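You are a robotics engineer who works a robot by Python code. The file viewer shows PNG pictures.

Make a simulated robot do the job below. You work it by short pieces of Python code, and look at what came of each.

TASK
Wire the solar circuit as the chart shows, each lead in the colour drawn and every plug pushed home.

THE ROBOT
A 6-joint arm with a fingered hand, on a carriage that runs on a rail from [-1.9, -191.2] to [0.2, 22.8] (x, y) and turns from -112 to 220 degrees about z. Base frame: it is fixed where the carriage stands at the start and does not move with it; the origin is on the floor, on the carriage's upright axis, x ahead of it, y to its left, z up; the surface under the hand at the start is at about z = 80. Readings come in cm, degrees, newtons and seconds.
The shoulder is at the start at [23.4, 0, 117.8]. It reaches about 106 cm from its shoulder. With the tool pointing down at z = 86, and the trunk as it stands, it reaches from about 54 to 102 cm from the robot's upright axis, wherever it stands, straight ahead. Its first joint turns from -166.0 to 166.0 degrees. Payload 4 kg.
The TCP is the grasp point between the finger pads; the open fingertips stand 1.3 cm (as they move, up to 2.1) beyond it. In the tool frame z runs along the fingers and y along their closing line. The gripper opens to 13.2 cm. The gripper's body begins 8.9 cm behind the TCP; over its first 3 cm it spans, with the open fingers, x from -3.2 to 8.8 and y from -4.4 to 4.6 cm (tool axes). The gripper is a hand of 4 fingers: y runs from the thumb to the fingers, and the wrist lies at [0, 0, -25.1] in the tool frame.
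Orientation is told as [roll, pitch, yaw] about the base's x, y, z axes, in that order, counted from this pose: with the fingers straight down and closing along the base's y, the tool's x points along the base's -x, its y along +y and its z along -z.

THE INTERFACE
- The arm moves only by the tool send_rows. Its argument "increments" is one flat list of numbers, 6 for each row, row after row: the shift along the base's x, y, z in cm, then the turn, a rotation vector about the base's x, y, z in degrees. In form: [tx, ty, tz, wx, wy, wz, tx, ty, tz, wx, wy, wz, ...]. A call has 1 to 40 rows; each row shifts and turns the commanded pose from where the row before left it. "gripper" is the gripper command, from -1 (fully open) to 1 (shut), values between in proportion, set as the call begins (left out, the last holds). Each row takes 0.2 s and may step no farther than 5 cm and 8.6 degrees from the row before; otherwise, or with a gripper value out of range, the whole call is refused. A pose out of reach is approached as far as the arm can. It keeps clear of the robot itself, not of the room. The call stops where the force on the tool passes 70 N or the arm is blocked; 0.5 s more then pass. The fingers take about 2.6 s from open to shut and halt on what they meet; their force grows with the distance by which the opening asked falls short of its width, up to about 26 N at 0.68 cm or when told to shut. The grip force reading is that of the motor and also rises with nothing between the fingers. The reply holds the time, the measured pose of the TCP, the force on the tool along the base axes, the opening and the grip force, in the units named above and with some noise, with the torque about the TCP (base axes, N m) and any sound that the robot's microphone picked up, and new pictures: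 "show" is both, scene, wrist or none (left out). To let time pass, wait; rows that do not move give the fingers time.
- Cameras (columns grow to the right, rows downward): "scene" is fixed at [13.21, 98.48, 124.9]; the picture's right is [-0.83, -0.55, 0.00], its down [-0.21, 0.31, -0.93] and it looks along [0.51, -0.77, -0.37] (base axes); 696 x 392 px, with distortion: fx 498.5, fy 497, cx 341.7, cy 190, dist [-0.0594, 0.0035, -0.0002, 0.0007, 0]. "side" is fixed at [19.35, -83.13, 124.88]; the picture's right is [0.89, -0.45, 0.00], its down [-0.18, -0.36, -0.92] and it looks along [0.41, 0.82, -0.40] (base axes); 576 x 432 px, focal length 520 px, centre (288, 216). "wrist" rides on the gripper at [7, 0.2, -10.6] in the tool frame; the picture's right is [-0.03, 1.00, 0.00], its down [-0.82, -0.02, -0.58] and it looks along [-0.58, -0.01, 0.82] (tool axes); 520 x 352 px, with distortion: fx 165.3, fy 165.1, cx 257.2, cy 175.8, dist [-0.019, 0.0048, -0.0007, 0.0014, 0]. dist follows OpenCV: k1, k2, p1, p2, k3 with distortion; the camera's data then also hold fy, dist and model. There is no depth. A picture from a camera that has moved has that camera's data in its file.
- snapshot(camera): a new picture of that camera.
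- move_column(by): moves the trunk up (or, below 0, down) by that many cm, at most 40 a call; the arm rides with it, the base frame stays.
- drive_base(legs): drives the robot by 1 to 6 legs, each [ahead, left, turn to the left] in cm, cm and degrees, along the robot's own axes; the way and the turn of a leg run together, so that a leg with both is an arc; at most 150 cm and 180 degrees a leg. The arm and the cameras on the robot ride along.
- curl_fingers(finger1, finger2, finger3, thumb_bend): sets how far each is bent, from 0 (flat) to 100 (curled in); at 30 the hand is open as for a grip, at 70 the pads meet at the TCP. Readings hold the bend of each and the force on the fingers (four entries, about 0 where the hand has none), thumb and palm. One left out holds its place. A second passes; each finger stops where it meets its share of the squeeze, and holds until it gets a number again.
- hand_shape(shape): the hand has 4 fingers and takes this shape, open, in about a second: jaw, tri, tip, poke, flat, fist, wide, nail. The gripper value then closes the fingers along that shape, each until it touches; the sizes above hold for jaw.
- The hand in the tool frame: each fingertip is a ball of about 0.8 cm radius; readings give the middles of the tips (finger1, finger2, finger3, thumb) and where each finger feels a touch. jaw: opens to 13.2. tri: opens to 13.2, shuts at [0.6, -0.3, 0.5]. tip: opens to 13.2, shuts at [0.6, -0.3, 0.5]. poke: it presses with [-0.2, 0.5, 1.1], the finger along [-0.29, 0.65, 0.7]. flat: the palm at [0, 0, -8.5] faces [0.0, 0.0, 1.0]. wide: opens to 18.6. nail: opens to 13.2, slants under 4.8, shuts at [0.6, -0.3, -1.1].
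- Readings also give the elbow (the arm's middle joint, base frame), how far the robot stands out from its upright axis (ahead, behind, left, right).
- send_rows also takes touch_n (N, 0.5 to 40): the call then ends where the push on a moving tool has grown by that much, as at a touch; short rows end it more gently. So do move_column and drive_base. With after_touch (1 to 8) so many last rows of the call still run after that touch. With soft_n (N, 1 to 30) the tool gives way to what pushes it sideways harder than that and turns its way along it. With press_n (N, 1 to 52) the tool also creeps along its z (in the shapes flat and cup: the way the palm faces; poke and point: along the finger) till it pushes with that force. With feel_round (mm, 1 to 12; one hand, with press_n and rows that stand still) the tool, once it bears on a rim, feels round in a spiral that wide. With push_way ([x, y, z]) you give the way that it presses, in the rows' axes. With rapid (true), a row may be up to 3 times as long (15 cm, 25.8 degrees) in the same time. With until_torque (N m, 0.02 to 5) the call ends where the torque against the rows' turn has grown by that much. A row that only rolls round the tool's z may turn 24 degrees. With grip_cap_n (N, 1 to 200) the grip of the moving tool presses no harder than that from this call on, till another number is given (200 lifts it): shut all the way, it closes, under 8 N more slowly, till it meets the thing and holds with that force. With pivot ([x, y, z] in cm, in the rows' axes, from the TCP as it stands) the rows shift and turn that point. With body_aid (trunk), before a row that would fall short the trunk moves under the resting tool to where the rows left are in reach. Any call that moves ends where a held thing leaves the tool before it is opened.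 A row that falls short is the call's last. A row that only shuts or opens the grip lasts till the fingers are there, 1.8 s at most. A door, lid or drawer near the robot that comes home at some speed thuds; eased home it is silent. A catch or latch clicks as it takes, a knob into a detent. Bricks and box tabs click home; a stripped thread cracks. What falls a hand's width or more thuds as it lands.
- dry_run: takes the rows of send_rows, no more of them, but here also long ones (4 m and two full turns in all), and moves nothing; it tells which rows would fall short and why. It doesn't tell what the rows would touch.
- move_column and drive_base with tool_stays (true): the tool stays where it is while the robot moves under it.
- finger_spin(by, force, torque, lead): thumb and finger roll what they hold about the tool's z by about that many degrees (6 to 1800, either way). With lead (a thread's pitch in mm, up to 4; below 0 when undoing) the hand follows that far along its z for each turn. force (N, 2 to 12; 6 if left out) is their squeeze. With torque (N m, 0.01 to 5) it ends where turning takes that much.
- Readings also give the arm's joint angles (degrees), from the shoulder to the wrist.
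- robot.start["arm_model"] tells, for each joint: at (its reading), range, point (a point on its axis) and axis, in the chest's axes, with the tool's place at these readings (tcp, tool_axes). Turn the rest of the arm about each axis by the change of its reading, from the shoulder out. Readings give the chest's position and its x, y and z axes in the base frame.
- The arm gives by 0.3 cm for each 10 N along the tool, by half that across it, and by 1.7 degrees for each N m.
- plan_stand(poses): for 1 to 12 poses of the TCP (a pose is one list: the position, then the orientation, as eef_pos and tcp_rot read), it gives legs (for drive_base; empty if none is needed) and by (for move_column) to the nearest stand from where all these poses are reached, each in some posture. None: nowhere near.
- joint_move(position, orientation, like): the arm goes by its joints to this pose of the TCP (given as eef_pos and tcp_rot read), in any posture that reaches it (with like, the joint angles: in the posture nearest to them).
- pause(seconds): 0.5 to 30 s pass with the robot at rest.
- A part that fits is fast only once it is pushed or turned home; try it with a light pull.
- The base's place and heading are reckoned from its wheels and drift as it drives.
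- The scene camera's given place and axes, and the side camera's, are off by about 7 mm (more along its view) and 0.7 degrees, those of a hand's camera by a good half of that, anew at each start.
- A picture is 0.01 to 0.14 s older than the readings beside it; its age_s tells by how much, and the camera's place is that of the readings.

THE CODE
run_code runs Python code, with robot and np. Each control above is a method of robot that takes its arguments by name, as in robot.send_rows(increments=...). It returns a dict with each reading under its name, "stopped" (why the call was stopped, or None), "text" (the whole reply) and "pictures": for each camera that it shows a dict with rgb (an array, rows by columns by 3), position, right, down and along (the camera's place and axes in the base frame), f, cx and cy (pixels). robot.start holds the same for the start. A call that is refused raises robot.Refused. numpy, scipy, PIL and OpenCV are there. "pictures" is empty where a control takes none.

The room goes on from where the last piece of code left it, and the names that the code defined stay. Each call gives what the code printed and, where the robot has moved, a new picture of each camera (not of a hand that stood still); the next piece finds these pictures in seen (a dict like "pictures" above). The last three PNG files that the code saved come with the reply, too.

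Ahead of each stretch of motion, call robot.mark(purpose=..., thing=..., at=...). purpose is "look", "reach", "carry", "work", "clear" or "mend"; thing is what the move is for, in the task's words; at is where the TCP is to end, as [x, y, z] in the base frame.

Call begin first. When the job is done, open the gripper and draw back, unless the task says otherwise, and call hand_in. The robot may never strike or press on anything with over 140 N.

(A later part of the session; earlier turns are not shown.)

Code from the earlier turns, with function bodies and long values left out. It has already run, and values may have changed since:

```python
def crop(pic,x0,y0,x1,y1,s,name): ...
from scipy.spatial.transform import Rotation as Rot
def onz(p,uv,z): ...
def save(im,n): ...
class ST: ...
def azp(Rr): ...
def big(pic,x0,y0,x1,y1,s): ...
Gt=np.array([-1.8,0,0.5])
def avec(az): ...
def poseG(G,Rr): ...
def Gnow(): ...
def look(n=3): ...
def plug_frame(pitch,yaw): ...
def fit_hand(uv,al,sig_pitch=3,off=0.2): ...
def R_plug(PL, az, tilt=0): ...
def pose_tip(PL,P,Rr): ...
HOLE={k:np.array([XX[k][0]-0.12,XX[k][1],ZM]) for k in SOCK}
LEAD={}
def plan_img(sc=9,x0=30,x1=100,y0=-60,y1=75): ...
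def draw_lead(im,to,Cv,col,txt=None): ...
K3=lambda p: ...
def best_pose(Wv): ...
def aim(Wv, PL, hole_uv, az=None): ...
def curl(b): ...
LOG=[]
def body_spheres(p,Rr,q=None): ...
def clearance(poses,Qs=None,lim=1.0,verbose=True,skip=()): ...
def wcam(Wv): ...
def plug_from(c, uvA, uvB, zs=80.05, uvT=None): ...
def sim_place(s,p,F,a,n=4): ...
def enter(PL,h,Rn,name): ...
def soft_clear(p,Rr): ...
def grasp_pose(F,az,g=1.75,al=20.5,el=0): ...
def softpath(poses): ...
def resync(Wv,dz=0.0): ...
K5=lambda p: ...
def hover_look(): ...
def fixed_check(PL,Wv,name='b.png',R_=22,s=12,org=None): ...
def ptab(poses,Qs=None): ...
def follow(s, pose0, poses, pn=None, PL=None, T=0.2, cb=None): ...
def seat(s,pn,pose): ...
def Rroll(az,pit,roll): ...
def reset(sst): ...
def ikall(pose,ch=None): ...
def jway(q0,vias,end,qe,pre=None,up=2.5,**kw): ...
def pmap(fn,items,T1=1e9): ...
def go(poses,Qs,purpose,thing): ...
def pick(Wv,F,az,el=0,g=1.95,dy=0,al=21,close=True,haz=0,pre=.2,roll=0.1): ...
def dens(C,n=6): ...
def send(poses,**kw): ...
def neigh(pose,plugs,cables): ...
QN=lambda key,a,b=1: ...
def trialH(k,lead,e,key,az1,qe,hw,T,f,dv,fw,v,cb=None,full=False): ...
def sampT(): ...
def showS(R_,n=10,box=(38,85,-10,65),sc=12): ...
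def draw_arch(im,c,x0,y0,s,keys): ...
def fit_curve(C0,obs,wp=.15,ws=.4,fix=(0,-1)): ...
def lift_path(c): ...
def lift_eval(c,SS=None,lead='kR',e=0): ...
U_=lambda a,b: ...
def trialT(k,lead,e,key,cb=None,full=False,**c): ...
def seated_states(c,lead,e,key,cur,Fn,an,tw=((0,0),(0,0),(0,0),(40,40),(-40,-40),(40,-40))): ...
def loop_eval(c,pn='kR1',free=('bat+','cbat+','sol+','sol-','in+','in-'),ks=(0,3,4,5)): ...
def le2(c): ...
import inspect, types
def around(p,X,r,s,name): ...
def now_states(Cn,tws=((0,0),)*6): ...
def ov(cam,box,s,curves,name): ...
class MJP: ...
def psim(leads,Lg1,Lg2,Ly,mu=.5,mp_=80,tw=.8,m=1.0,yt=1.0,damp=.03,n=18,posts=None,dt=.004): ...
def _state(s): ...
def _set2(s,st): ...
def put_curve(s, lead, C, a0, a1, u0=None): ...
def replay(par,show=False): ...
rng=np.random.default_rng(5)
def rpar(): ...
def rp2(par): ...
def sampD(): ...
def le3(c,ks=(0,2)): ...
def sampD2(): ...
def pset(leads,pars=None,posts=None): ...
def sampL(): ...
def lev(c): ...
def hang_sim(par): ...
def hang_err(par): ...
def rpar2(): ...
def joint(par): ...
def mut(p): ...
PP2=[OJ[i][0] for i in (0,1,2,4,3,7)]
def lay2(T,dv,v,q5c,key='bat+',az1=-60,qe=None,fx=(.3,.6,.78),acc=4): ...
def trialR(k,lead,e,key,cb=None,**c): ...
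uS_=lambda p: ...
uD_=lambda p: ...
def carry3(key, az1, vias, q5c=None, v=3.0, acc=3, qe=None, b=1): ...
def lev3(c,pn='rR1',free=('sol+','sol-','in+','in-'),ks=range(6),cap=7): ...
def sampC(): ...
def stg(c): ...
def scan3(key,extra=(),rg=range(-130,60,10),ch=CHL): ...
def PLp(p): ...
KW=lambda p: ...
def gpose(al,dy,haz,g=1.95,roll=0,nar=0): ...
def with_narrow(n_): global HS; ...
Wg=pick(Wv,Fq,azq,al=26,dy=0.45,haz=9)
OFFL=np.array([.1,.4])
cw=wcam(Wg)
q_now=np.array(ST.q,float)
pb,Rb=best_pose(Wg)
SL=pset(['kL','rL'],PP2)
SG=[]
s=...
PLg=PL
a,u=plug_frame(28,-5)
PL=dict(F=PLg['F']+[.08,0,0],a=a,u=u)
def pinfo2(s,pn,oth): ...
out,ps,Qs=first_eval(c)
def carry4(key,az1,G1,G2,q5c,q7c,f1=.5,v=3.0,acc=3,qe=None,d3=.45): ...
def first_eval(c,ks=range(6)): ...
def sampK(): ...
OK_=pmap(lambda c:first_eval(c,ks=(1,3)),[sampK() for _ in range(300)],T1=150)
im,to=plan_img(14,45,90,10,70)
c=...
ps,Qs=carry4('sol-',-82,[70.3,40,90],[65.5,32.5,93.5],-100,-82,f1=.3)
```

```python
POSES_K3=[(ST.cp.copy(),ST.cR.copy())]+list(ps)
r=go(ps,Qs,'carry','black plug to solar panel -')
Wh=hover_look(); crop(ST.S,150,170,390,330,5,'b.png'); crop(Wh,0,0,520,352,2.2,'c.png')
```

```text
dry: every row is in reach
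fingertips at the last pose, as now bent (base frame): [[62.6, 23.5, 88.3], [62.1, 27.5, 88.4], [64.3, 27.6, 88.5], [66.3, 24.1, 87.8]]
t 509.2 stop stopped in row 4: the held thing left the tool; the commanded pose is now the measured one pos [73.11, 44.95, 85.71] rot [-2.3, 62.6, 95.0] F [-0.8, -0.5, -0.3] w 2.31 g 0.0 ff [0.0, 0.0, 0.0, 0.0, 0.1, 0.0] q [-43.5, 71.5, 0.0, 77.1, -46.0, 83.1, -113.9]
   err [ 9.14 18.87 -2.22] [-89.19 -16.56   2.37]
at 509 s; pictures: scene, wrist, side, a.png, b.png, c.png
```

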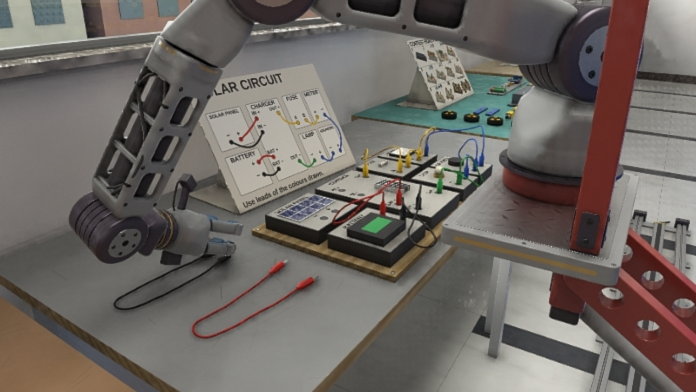

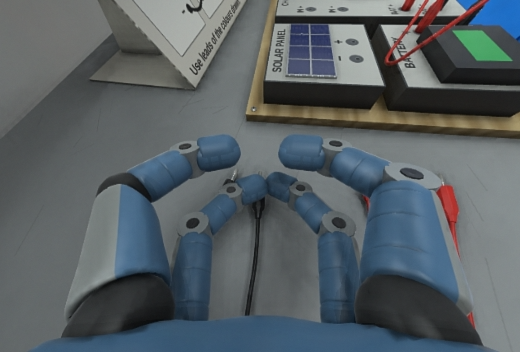

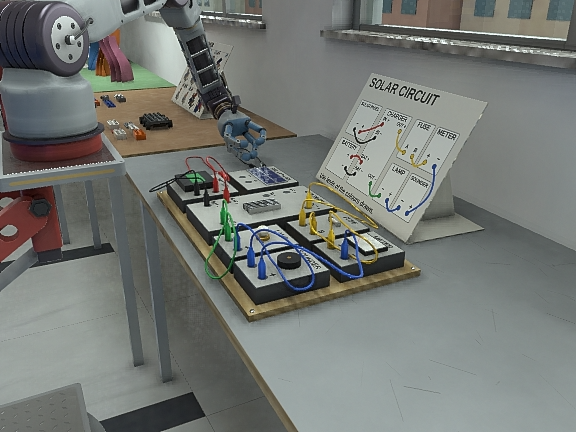

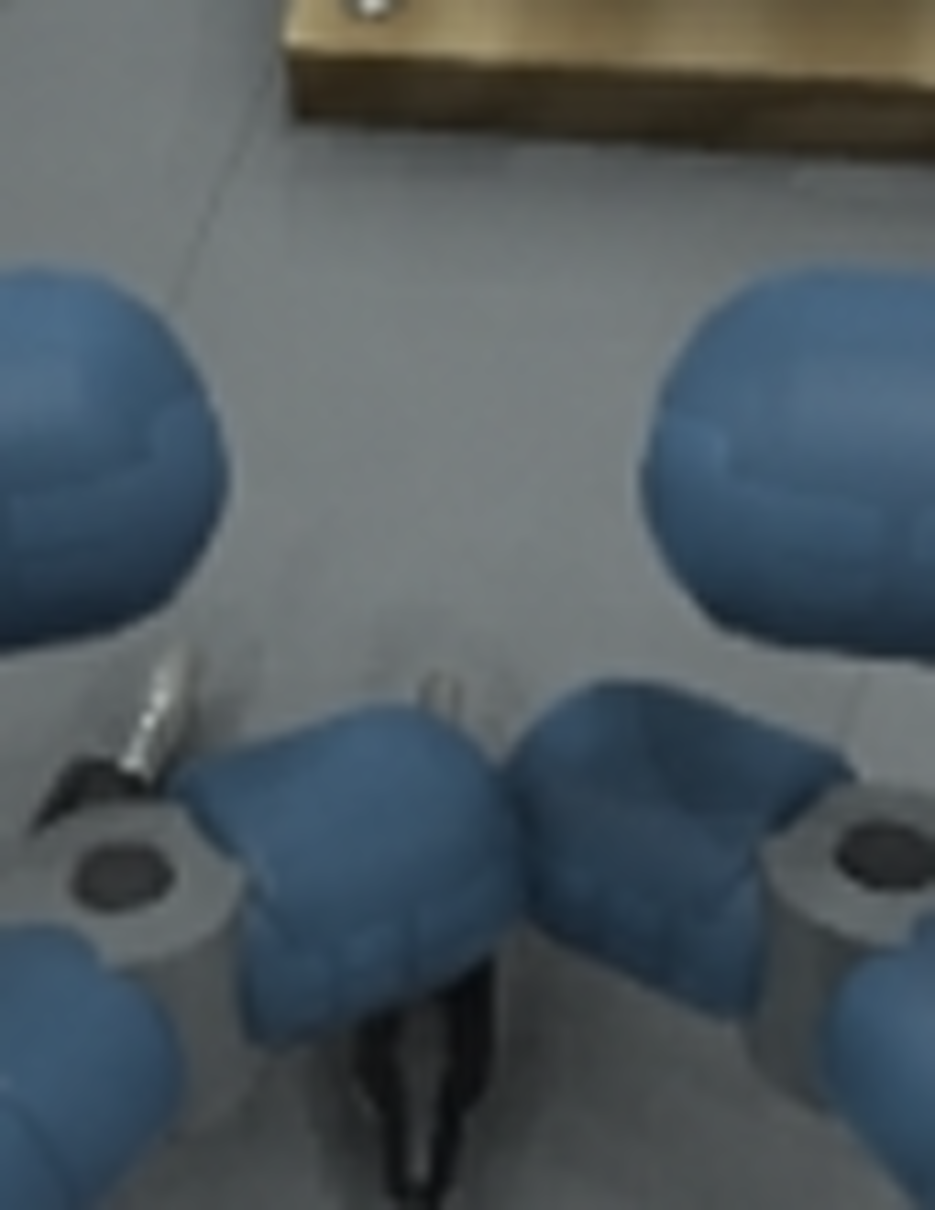

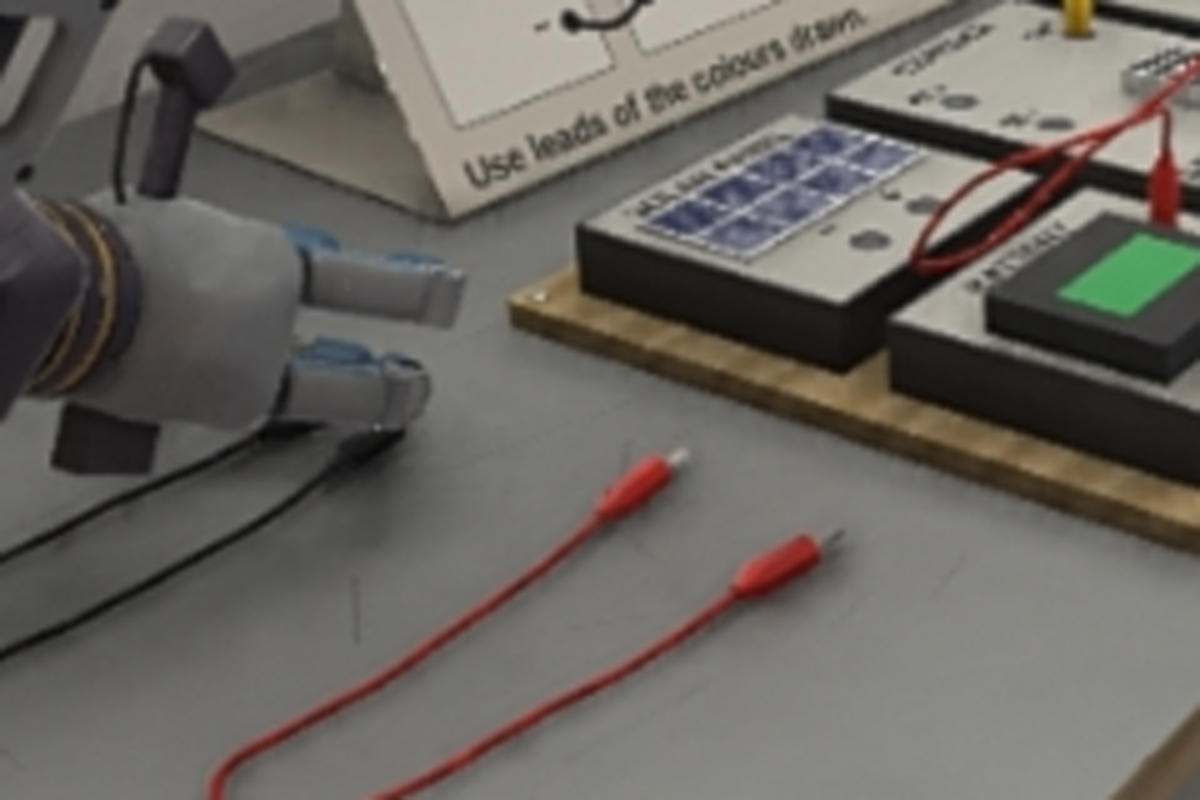

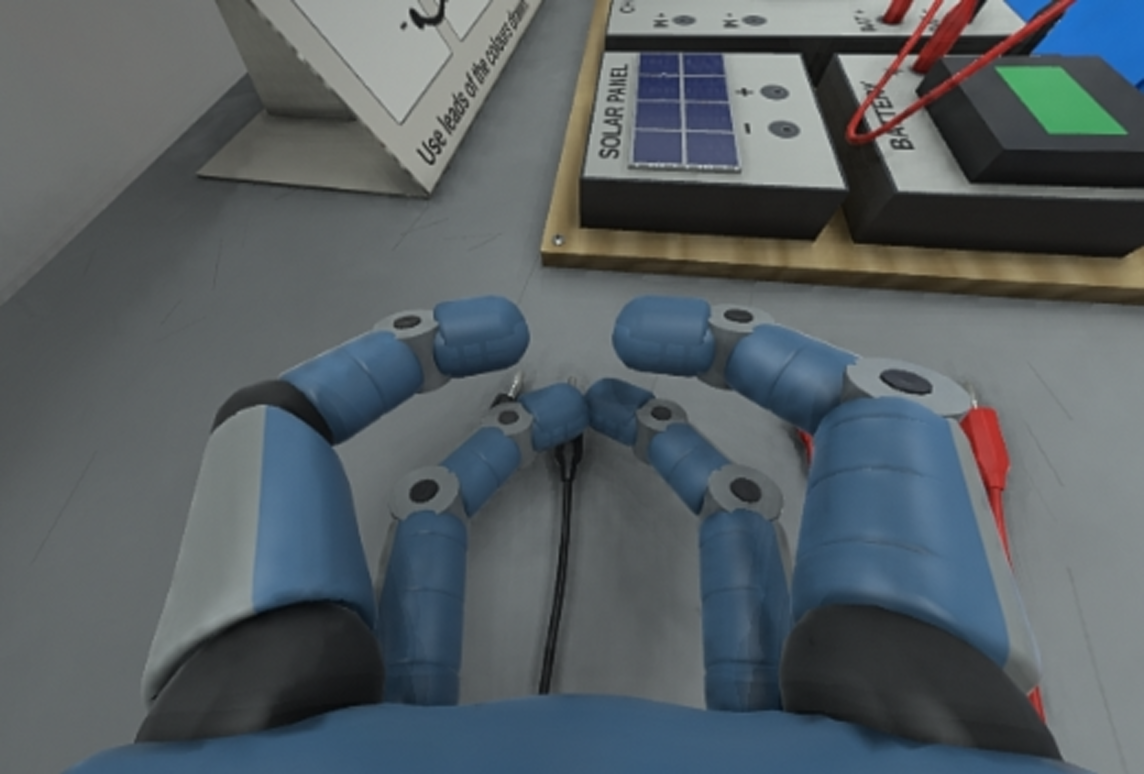

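```python
robot.mark(purpose='mend',thing='black lead plug that slipped out',at=[73.1,45.7,82.7])
curl(64.6); Wv=look(); ST.cp,ST.cR=best_pose(Wv); print(Gnow(),azp(ST.cR)); crop(Wv,205,135,305,245,10,'a.png'); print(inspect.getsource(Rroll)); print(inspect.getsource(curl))
```

```text
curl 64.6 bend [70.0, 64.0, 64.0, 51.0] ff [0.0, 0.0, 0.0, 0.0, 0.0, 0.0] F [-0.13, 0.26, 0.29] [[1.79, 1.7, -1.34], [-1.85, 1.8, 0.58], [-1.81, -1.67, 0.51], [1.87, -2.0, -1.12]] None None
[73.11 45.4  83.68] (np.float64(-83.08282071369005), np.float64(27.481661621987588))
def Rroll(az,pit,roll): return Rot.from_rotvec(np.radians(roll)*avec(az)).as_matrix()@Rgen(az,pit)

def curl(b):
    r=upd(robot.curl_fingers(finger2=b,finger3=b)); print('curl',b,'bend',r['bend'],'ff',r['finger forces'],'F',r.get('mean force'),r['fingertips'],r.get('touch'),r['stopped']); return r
at 510 s; pictures: scene, wrist, side, a.png
```

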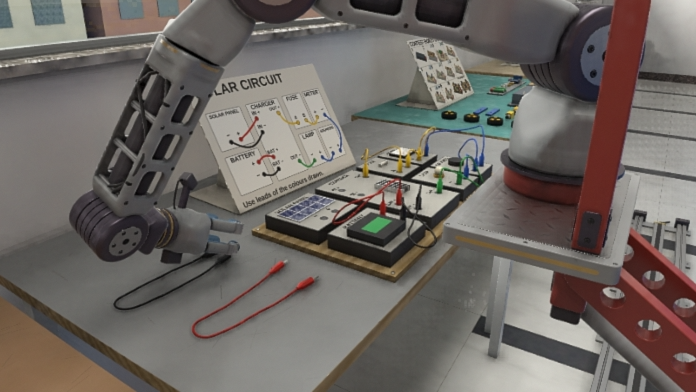

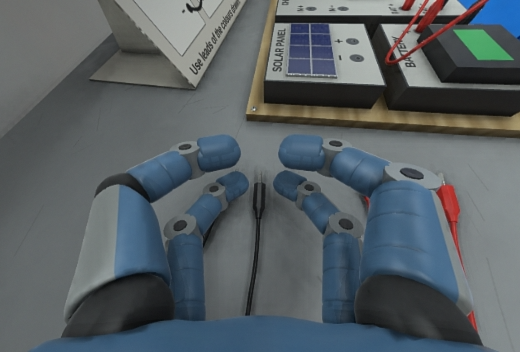

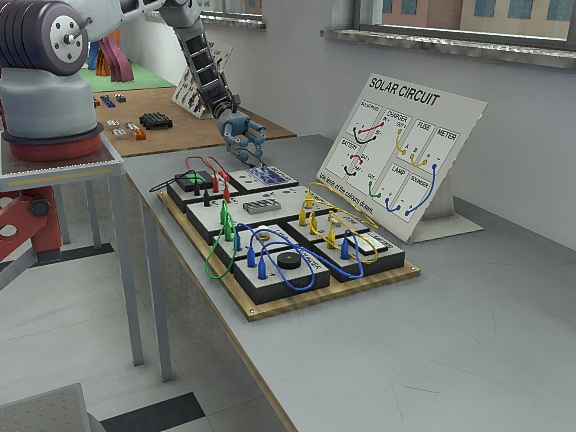

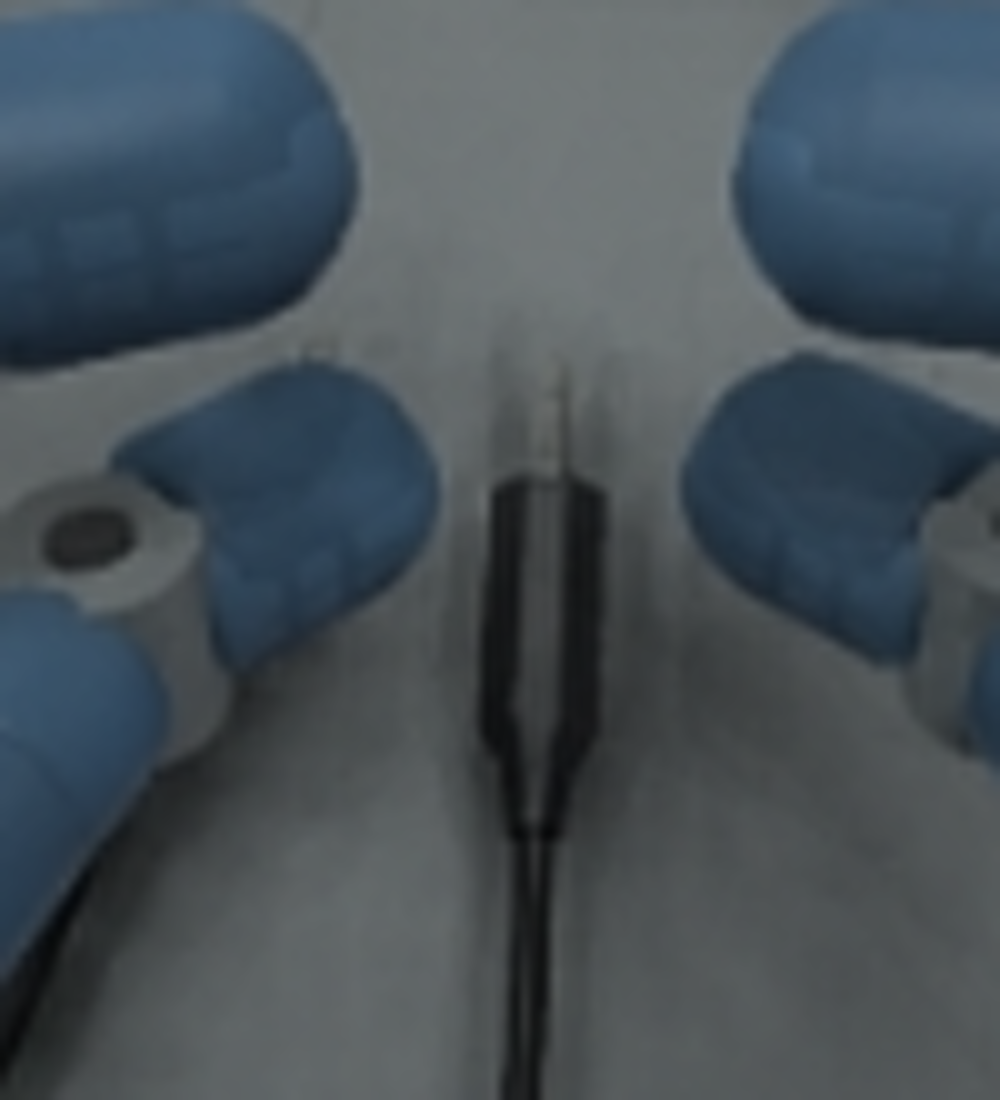

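```python
cw=wcam(Wv)
Fq,azq=plug_from(cw,KW([(549,477)]),KW([(535,835)]),zs=80.05,uvT=KW([(553,355)]))
Tt=onz(wcam(Wh),K3([(180,648)]),80.62)[0]; Pt=onz(wcam(Wh),K3([(130,775)]),80.8)[0]; Ct=onz(cw,KW([(85,880),(5,1060)]),80.4); print(Tt,Pt,Ct)
azt=np.degrees(np.arctan2(*(Tt-Ct[0])[1::-1])); Ft=np.r_[(Tt-1.6*avec(azt))[:2],80.6]; print(Ft,azt)
cabT=np.array([Ct[0,:2],Ct[1,:2],Ct[1,:2]+[.6,3],Ct[1,:2]+[1.3,6]])
with_narrow(.12)
for dy in (0,.1,.2):
    print(dy,[(haz,[float(x) for x in neigh(gpose(26,dy,haz),[(Ft,azt),(Fq,azq)],[cabT])]) for haz in (0,4,8)])
with_narrow(0)
```

```text
pin 1.64 F [73.49 44.07 80.6 ] az -85.7 len 3.39
[76.12 42.38 80.62] [76.31 43.85 80.8 ] [[77.37 48.21 80.4 ]
 [77.73 49.82 80.4 ]]
[76.46 43.94 80.6 ] -102.10838593792016
0 [(0, [-0.08, 0.35, 0.66]), (4, [0.06, 0.34, 0.67]), (8, [0.14, 0.33, 0.72])]
0.1 [(0, [-0.0, 0.25, 0.72]), (4, [0.14, 0.24, 0.74]), (8, [0.24, 0.23, 0.8])]
0.2 [(0, [0.08, 0.15, 0.79]), (4, [0.21, 0.14, 0.82]), (8, [0.33, 0.13, 0.88])]
at 510 s; pictures: none, as the robot has not moved
```

```python
robot.mark(purpose='mend',thing='black lead plug that slipped out',at=list(gpose(25,.1,3)[0]))
Wg=pick(Wv,Fq,azq,al=25,dy=0.1,haz=3,roll=-0.6,close=False)
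```

```text
close: [(('dist', 'table'), (-0.07, 0)), (('tip', 'table'), (0.0, 0))]
t 513.9 stop None pos [73.42, 45.44, 82.71] rot [1.4, 64.9, 98.7] F [0.7, -0.6, 3.8] w 2.3 g 2.5 ff [0.0, 4.5, 0.0, 0.0, 0.0, 0.0] q [-44.0, 77.1, 0.0, 71.1, -46.4, 85.9, -115.6]
   err [ 0.12 -0.27  0.75] [0.09 0.01 0.13]
G [73.36 45.75 80.87] mean [1.23, -0.84, 4.93] [None, [-2.3, 1.65, 1.4], None, None]
NOT CLOSED
at 514 s; pictures: scene, wrist, side, a.png
```

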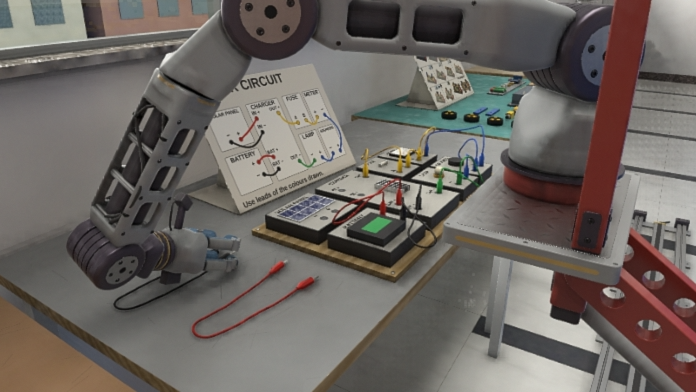

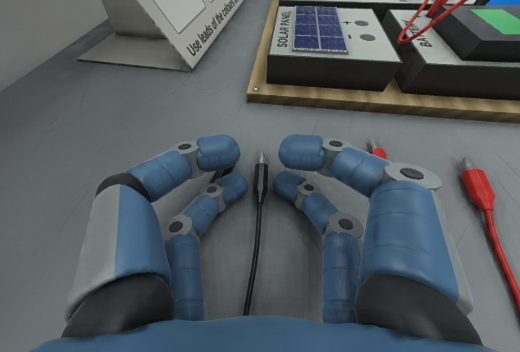

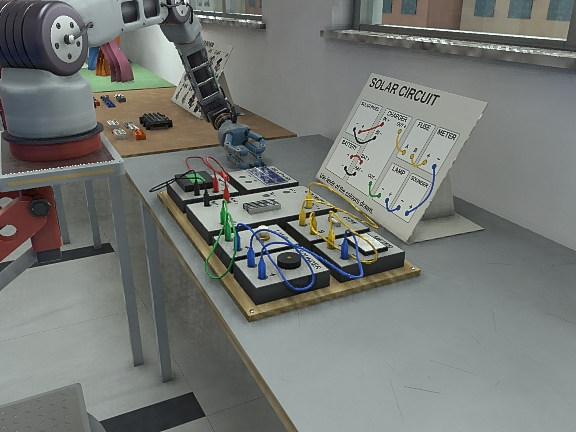

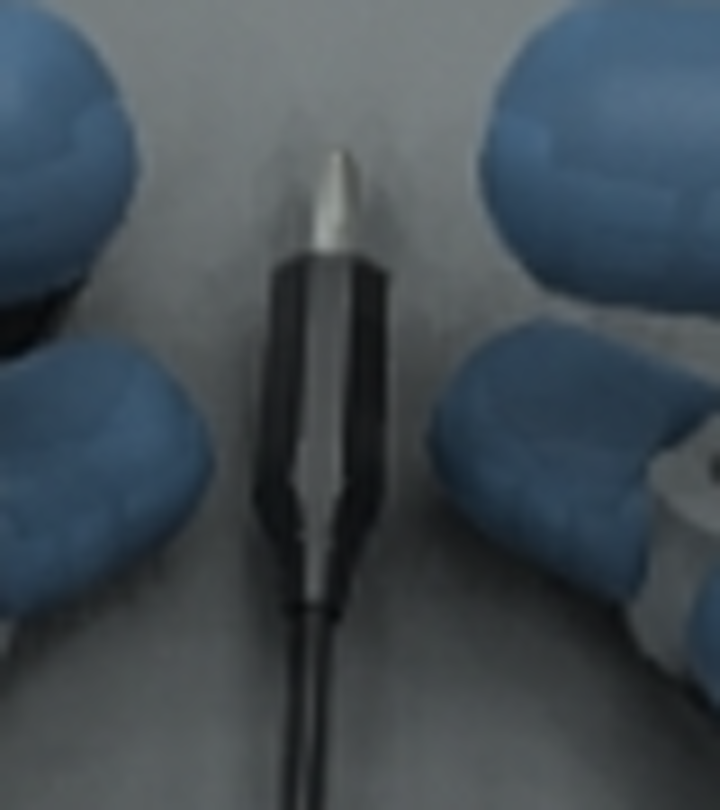

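```python
pb,Rb=best_pose(Wg); ft=np.array(LOG[-1]['fingertips']); print(ft, (pb+ft@Rb.T)[1:3], np.degrees(np.arcsin(Rb[2,1])))
G=ST.cp+ST.cR@Gt; Rn=Rot.from_rotvec(np.radians(-1.3)*avec(azq)).as_matrix()@ST.cR
pz_=poseG(G,Rn); r=send([pz_,pz_,pz_]); print(r.get('mean force'),r.get('touch'),r['fingertips'])
```

```text
[[ 1.79  1.7  -1.34]
 [-1.8   1.76  0.44]
 [-1.72 -1.75  0.29]
 [ 1.87 -2.   -1.12]] [[71.52 45.62 80.98]
 [74.99 46.18 81.08]] 0.5882455495856718
t 515.1 stop None pos [73.47, 45.46, 82.73] rot [3.3, 64.8, 100.5] F [-2.1, -0.7, 7.3] w 2.29 g 3.0 ff [0.0, 0.0, 6.7, 0.0, 0.0, 0.1] q [-43.9, 77.2, 0.0, 70.6, -46.1, 86.3, -116.6]
   err [ 0.09 -0.04  0.05] [ 0.16 -0.48  0.21]
[-0.43, 1.59, 8.02] [None, None, [-2.29, -1.57, 1.29], None] [[1.79, 1.7, -1.34], [-1.79, 1.82, 0.47], [-1.8, -1.83, 0.47], [1.87, -2.0, -1.12]]
at 515 s; pictures: scene, wrist, side
```

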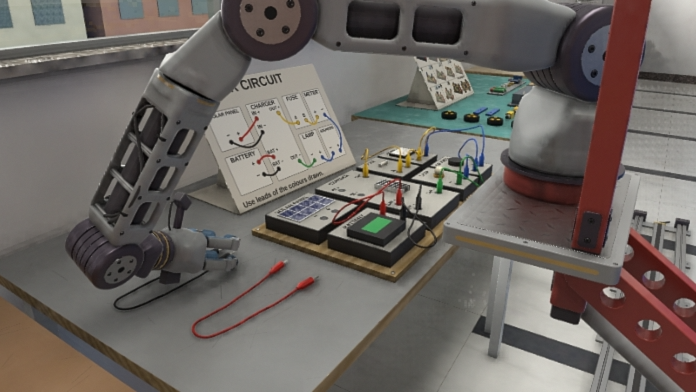

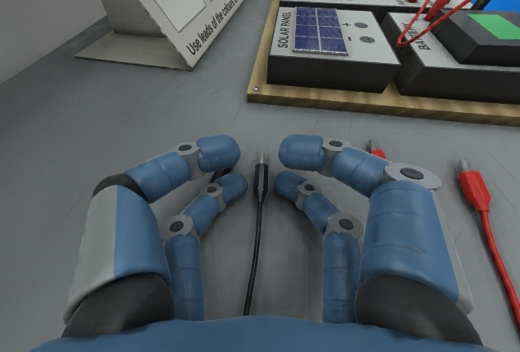

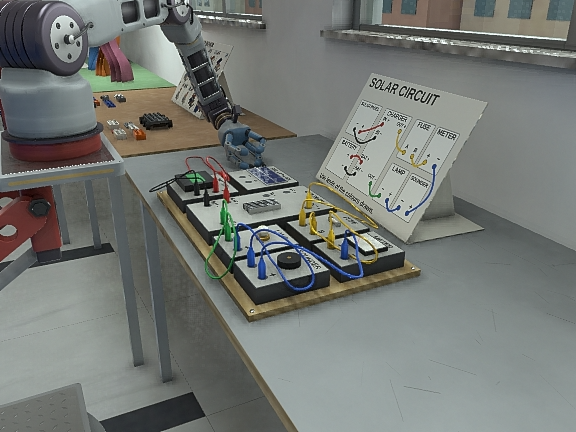

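```python
G=ST.cp+ST.cR@Gt; Rn=Rot.from_rotvec(np.radians(0.9)*avec(azq)).as_matrix()@ST.cR
pz_=poseG(G+[0,0,.045],Rn); r=send([pz_,pz_,pz_]); print(r.get('mean force'),r.get('touch'),r['fingertips'])
```

```text
t 516.4 stop None pos [73.44, 45.41, 82.72] rot [2.0, 64.8, 99.1] F [-2.6, 1.2, 4.8] w 2.33 g 2.7 ff [0.0, 1.6, 3.6, 0.0, 0.0, 0.0] q [-43.9, 77.0, 0.0, 71.1, -46.2, 85.8, -115.9]
   err [ 0.09 -0.08 -0.  ] [ 0.18 -0.13 -0.01]
[-0.4, 1.5, 6.68] [None, [-2.34, 1.69, 1.46], [-2.28, -1.72, 1.24], None] [[1.79, 1.7, -1.34], [-1.79, 1.82, 0.47], [-1.8, -1.83, 0.47], [1.87, -2.0, -1.12]]
at 516 s; pictures: scene, wrist, side
```

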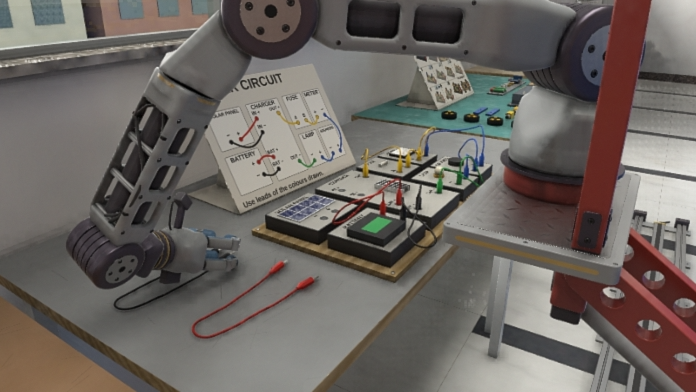

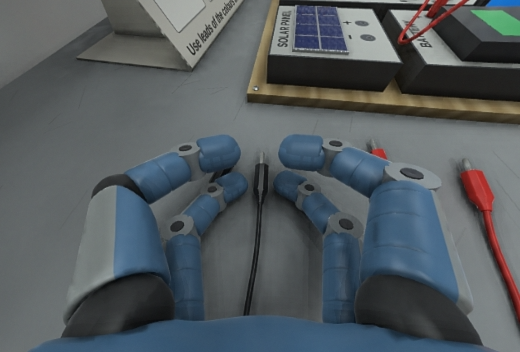

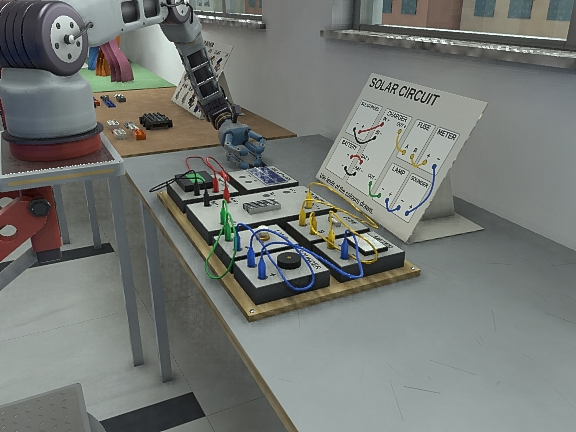

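```python
Wa=look(2); resync(Wa,-0.1); curl(75); Wg=look(2); save(np.hstack([big(w,225,135,305,225,9) for w in (Wa,Wg)]),'a.png')
```

```text
curl 75 bend [70.0, 70.0, 67.0, 52.0] ff [0.1, 3.1, 6.5, 0.0, 0.1, 0.0] F [0.83, -0.01, 4.09] [[1.79, 1.7, -1.34], [-1.81, 0.87, 0.24], [-1.82, -1.41, 0.32], [1.87, -2.0, -1.12]] [None, [-1.86, 0.29, 0.27], [-2.09, -1.15, 0.83], None] None
at 517 s; pictures: scene, wrist, side, a.png
```

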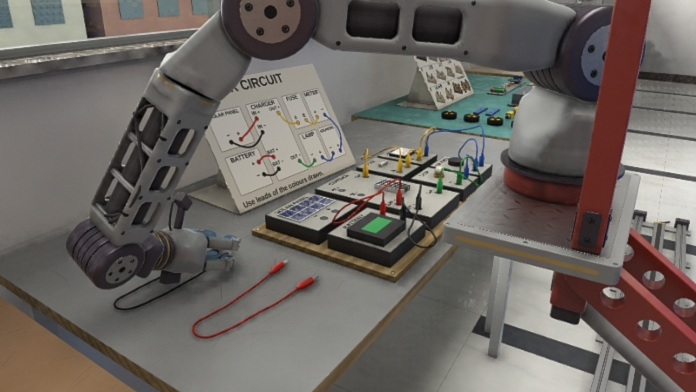

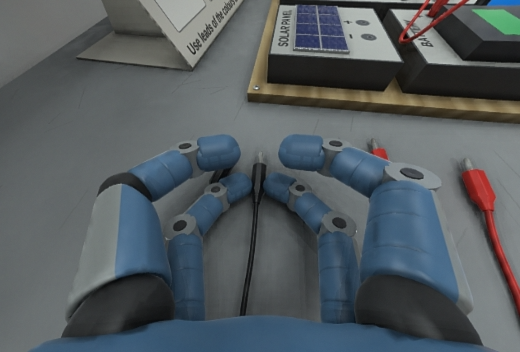

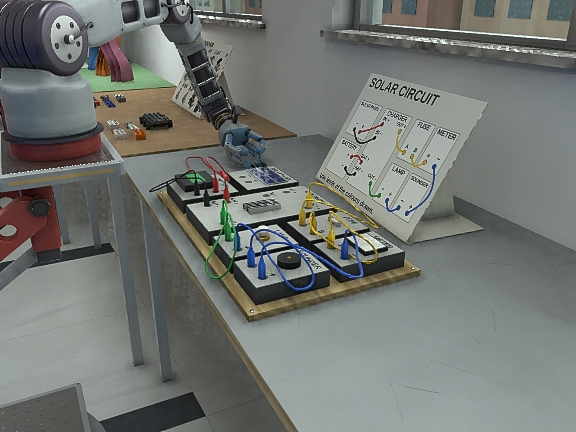

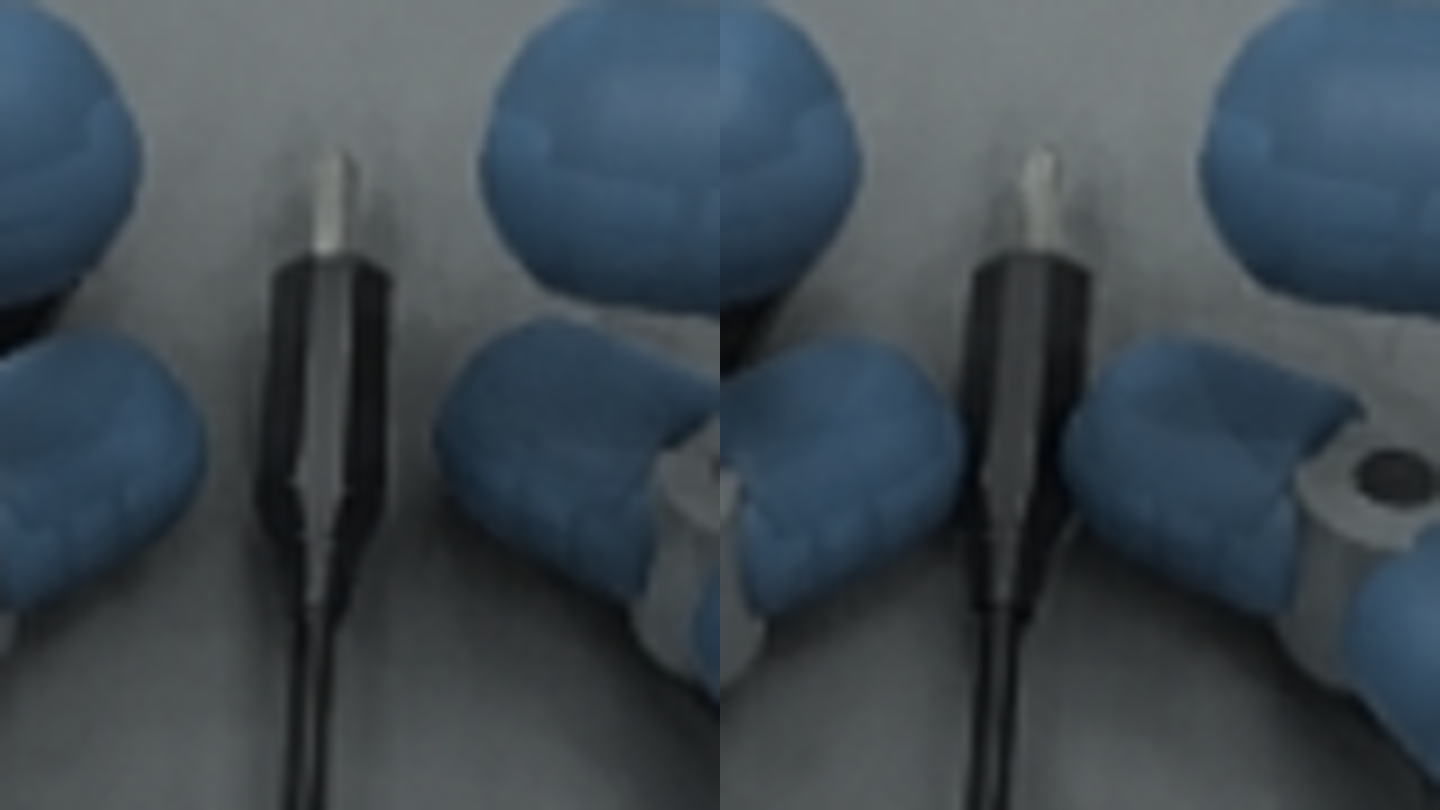

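```python
PLg=fit_hand(K5([(1045,148),(1033,252),(np.nan,np.nan),(1002,608)]),25); 
a,u=plug_frame(27,5); PL=dict(F=PLg['F']+[.06,0,0],a=a,u=u); PL['tip']=PL['F']+1.6*a
q_now=np.array(ST.q,float)
ps,Qs=carry4('sol-',-82,[70.3,40,90],[65.5,32.5,93.5],-96,-88,f1=.3); ptab(ps[::2],np.r_[Qs[:1],Qs[1::2]]); clearance(ps[1:],Qs[1:],1.5); softpath(ps)
POSES_K3=[(ST.cp.copy(),ST.cR.copy())]+list(ps)
r=go(ps,Qs,'carry','black plug to solar panel -')
Wh=hover_look(); crop(ST.S,150,170,390,330,5,'b.png'); crop(Wh,0,0,520,352,2.2,'c.png')
```

```text
F [-1.18 -0.14  2.28] pitch 24.3 yaw 5.0 g 1.95 tip [-0.52  0.    3.73] res [ 0.14  0.38 -0.14 -0.6   0.04  0.34  0.17 -0.23]
0 [73.55 45.6  81.8 ] [-82.  25.] roll 1 [ -44.   76.   72.  -46.   86. -116.]
1 [73.2  44.49 84.68] [-78.  29.] roll -0 [ -44.   68.   84.  -50.   78. -114.]
2 [72.08 42.62 86.84] [-72.  36.] roll -2 [ -43.   59.   98.  -54.   66. -112.]
3 [70.99 40.3  89.47] [-68.  46.] roll -5 [ -40.   48.  112.  -60.   52. -108.]
4 [69.41 37.21 91.26] [-65.  57.] roll -10 [ -34.   38.  125.  -73.   36. -101.]
5 [67.3  34.12 92.58] [-67.  70.] roll -14 [-24.  31. 134. -86.  20. -93.]
6 [65.2  31.77 93.13] [-74.  85.] roll -14 [-13.  27. 139. -95.   4. -88.]
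7 [64.6  30.38 93.09] [-81. 100.] roll -13 [  -2.   28.  138. -100.  -12.  -87.]
8 [63.68 28.51 91.23] [-82. 114.] roll -7 [   9.   35.  133. -115.  -27.  -81.]
9 [63.01 27.8  88.65] [-82. 117.] roll -5 [  12.   41.  131. -114.  -30.  -84.]
close: []
soft [18, 17, 16, 15, 14, 13, 12, 11, 10, 8, 7, 6, 6, 6, 5, 5, 4, 3, 2]
dry: every row is in reach
fingertips at the last pose, as now bent (base frame): [[61.8, 23.6, 88.4], [62.1, 27.6, 88.8], [64.4, 28.0, 88.9], [65.5, 24.3, 88.6]]
t 521.7 stop None pos [63.32, 25.87, 88.24] rot [-5.6, -27.1, 100.2] F [0.3, -1.0, 0.5] w 2.33 g 3.1 ff [0.0, 3.2, 3.3, 0.0, 0.0, 0.0] q [12.1, 40.5, 0.0, 131.0, -114.8, -30.2, -83.8]
   err [ 0.02 -0.12 -0.04] [ 0.21  0.04 -0.34]
at 522 s; pictures: scene, wrist, side, a.png, b.png, c.png
```

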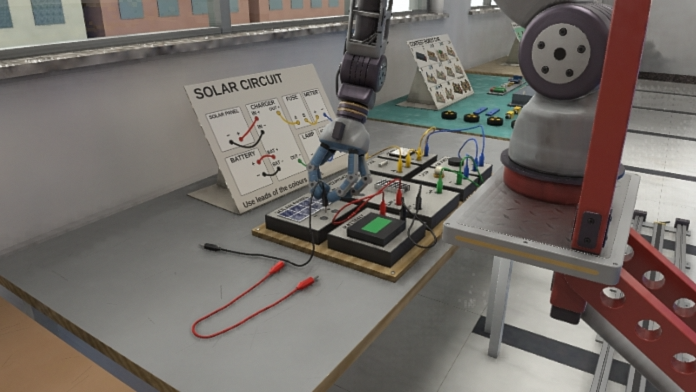

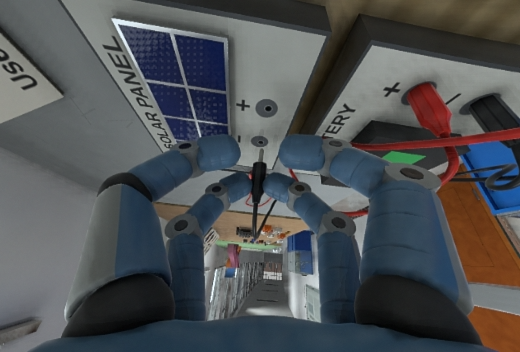

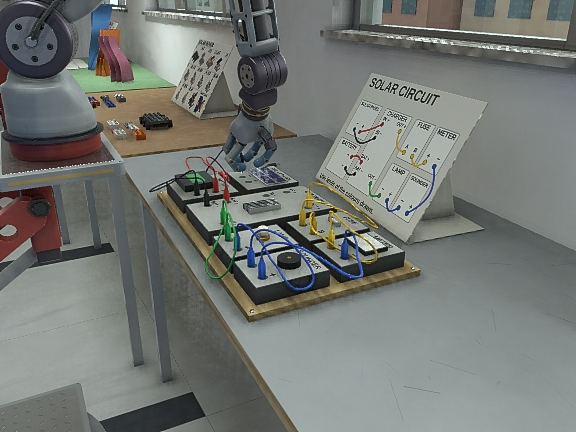

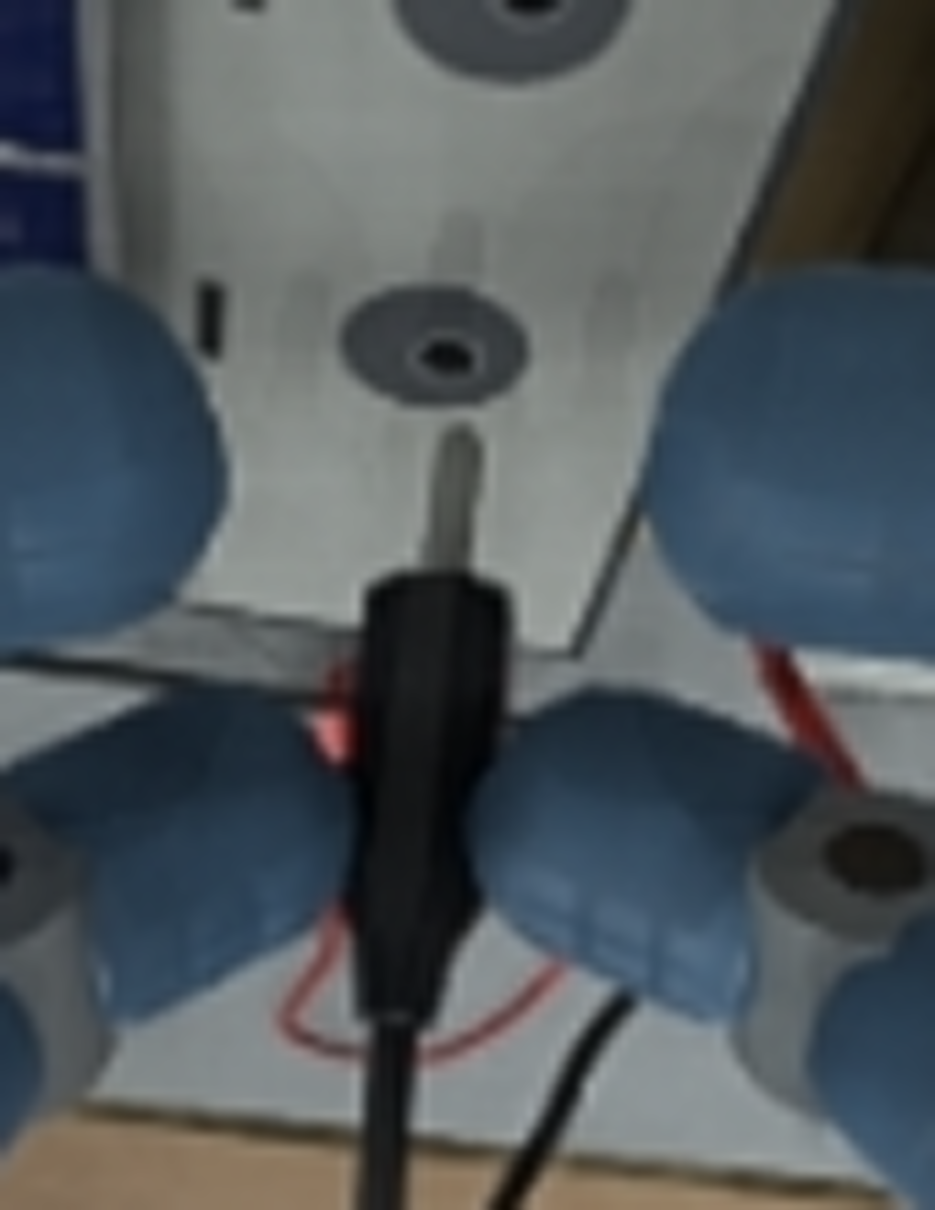

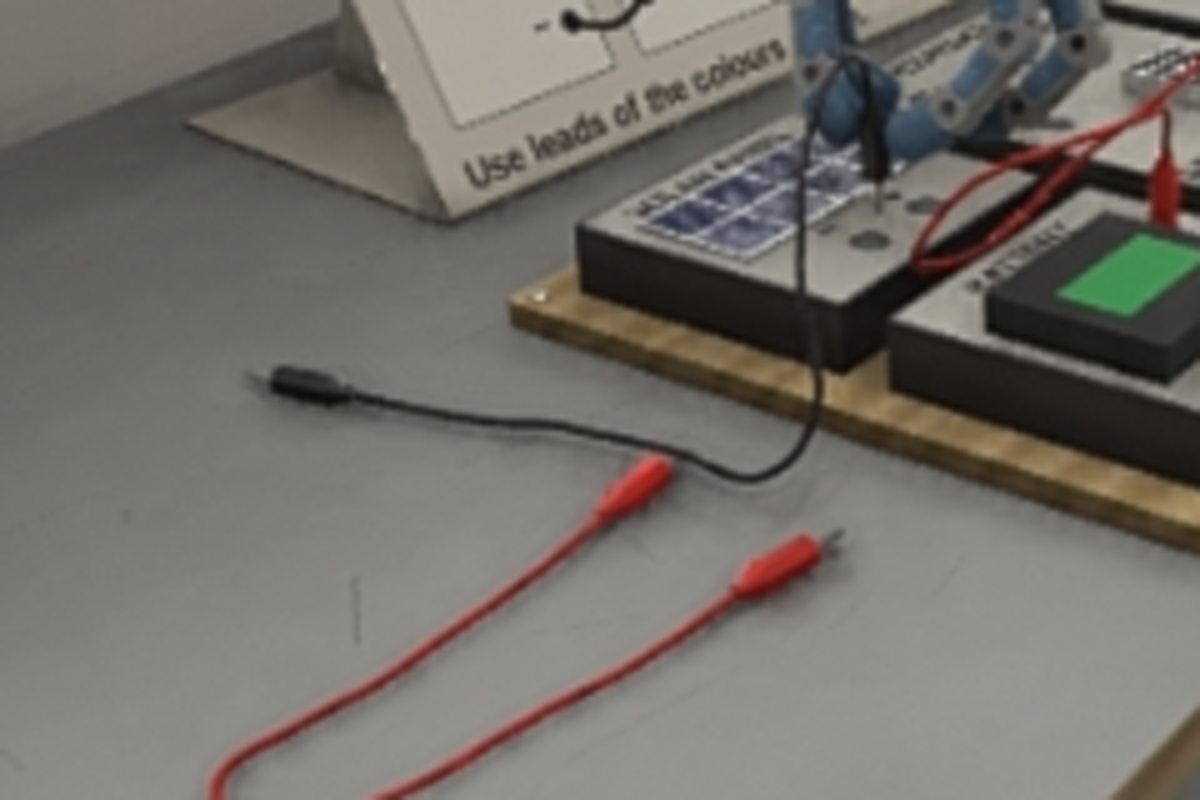

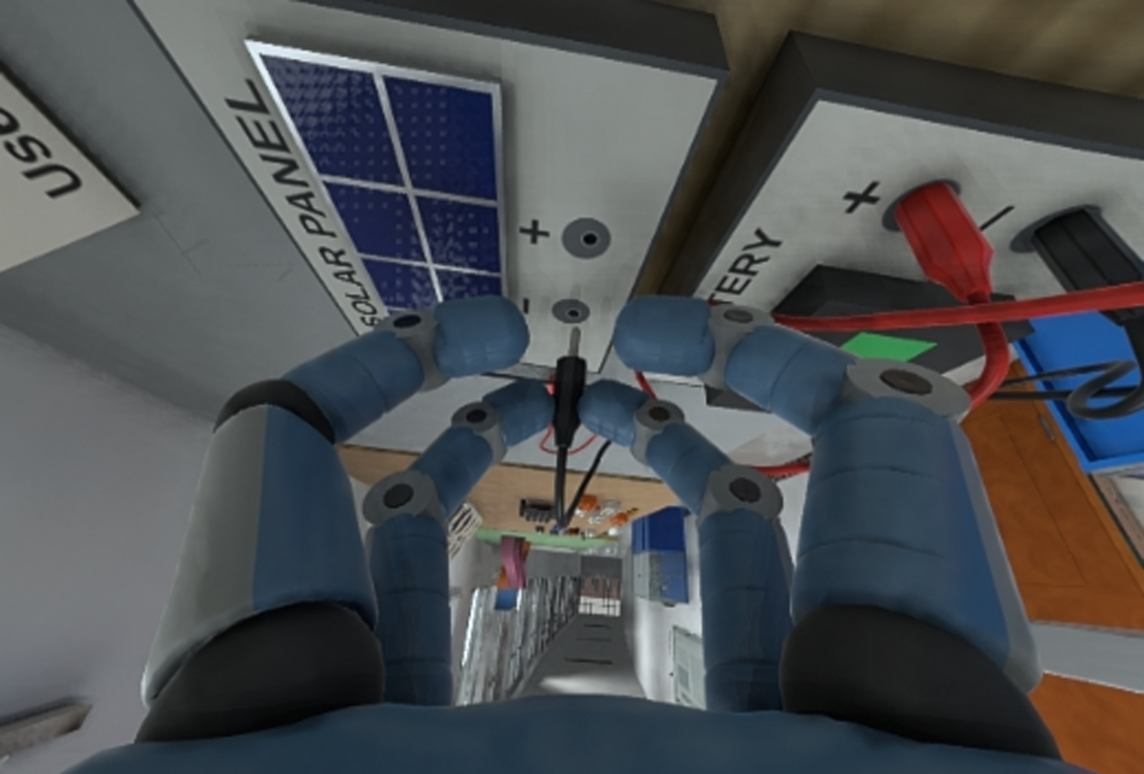

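```python
PL=fit_hand(K3([(463,423),(443,572),(np.nan,np.nan),(394,1020)]),26); print(PL)
fixed_check(PL,Wh)
h,Rn=aim(Wh,PL,K3([(447,355)])); clearance([pose_tip(PL,h-[0,0,1.3],Rn)],lim=1.2); print(soft_clear(*pose_tip(PL,h-[0,0,1.3],Rn)))
```

```text
F [-0.99 -0.09  2.23] pitch 30.0 yaw 6.5 g 1.97 tip [-0.19  0.09  3.61] res [ 0.05  1.16 -0.04 -1.32 -0.01  0.58  0.2   1.33]
{'F': array([-0.99, -0.09,  2.23]), 'a': array([0.5 , 0.11, 0.86]), 'u': array([ 0.87,  0.  , -0.5 ]), 'tip': array([-0.19,  0.09,  3.61])}
hole [63.39 28.21 84.13] tip [63.23 27.82 85.17] d [ 0.16  0.39 -1.04] axis [-0.02 -0.05 -1.  ] zoff 0.07
close: [(('idle', 'box1'), (0.72, 0)), (('dist', 'box1'), (1.17, 0)), (('tip', 'box1'), (1.2, 0))]
0.8159698519502763
at 522 s; pictures: b.png
```

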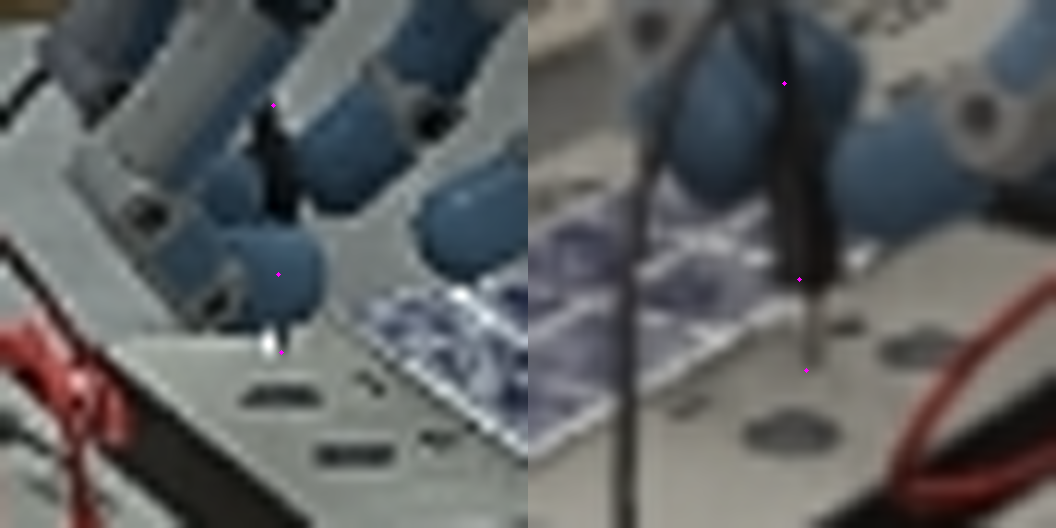

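```python
ok=enter(PL,h,Rn,'black plug into solar panel -'); print(ok)
Wv=look(); crop(Wv,220,110,305,220,11,'a.png')
```

```text
t 524.2 stop None pos [63.3, 26.19, 86.66] rot [-7.8, -29.6, 101.4] F [0.1, -0.8, 2.3] w 2.33 g 3.2 ff [0.0, 3.6, 3.8, 0.0, 0.0, 0.0] q [13.3, 43.9, 0.0, 130.8, -107.4, -31.8, -93.4]
   err [-0.09 -0.03  0.06] [ 0.12 -0.14 -0.18]
depth 0.48
t 525.3 stop None pos [63.42, 26.24, 85.86] rot [-7.8, -29.8, 101.3] F [-1.4, -1.4, 3.8] w 2.33 g 4.0 ff [0.1, 4.4, 3.9, 0.0, 0.0, 0.0] q [13.3, 45.1, 0.0, 130.5, -106.1, -31.6, -94.9]
   err [0.03 0.02 0.01] [ 0.31 -0.1  -0.28]
   mean [0.18, -1.77, 3.13] tip [63.43 28.23 82.84] [None, [-1.87, 0.2, 0.33], [-1.97, -0.95, 0.39], None] [[-1.83, 0.76, 0.17], [-1.84, -1.35, 0.4]] [] []
depth 1.28 [0.1, 4.4, 3.9, 0.0, 0.0, 0.0]
True
at 525 s; pictures: scene, wrist, side, a.png
```

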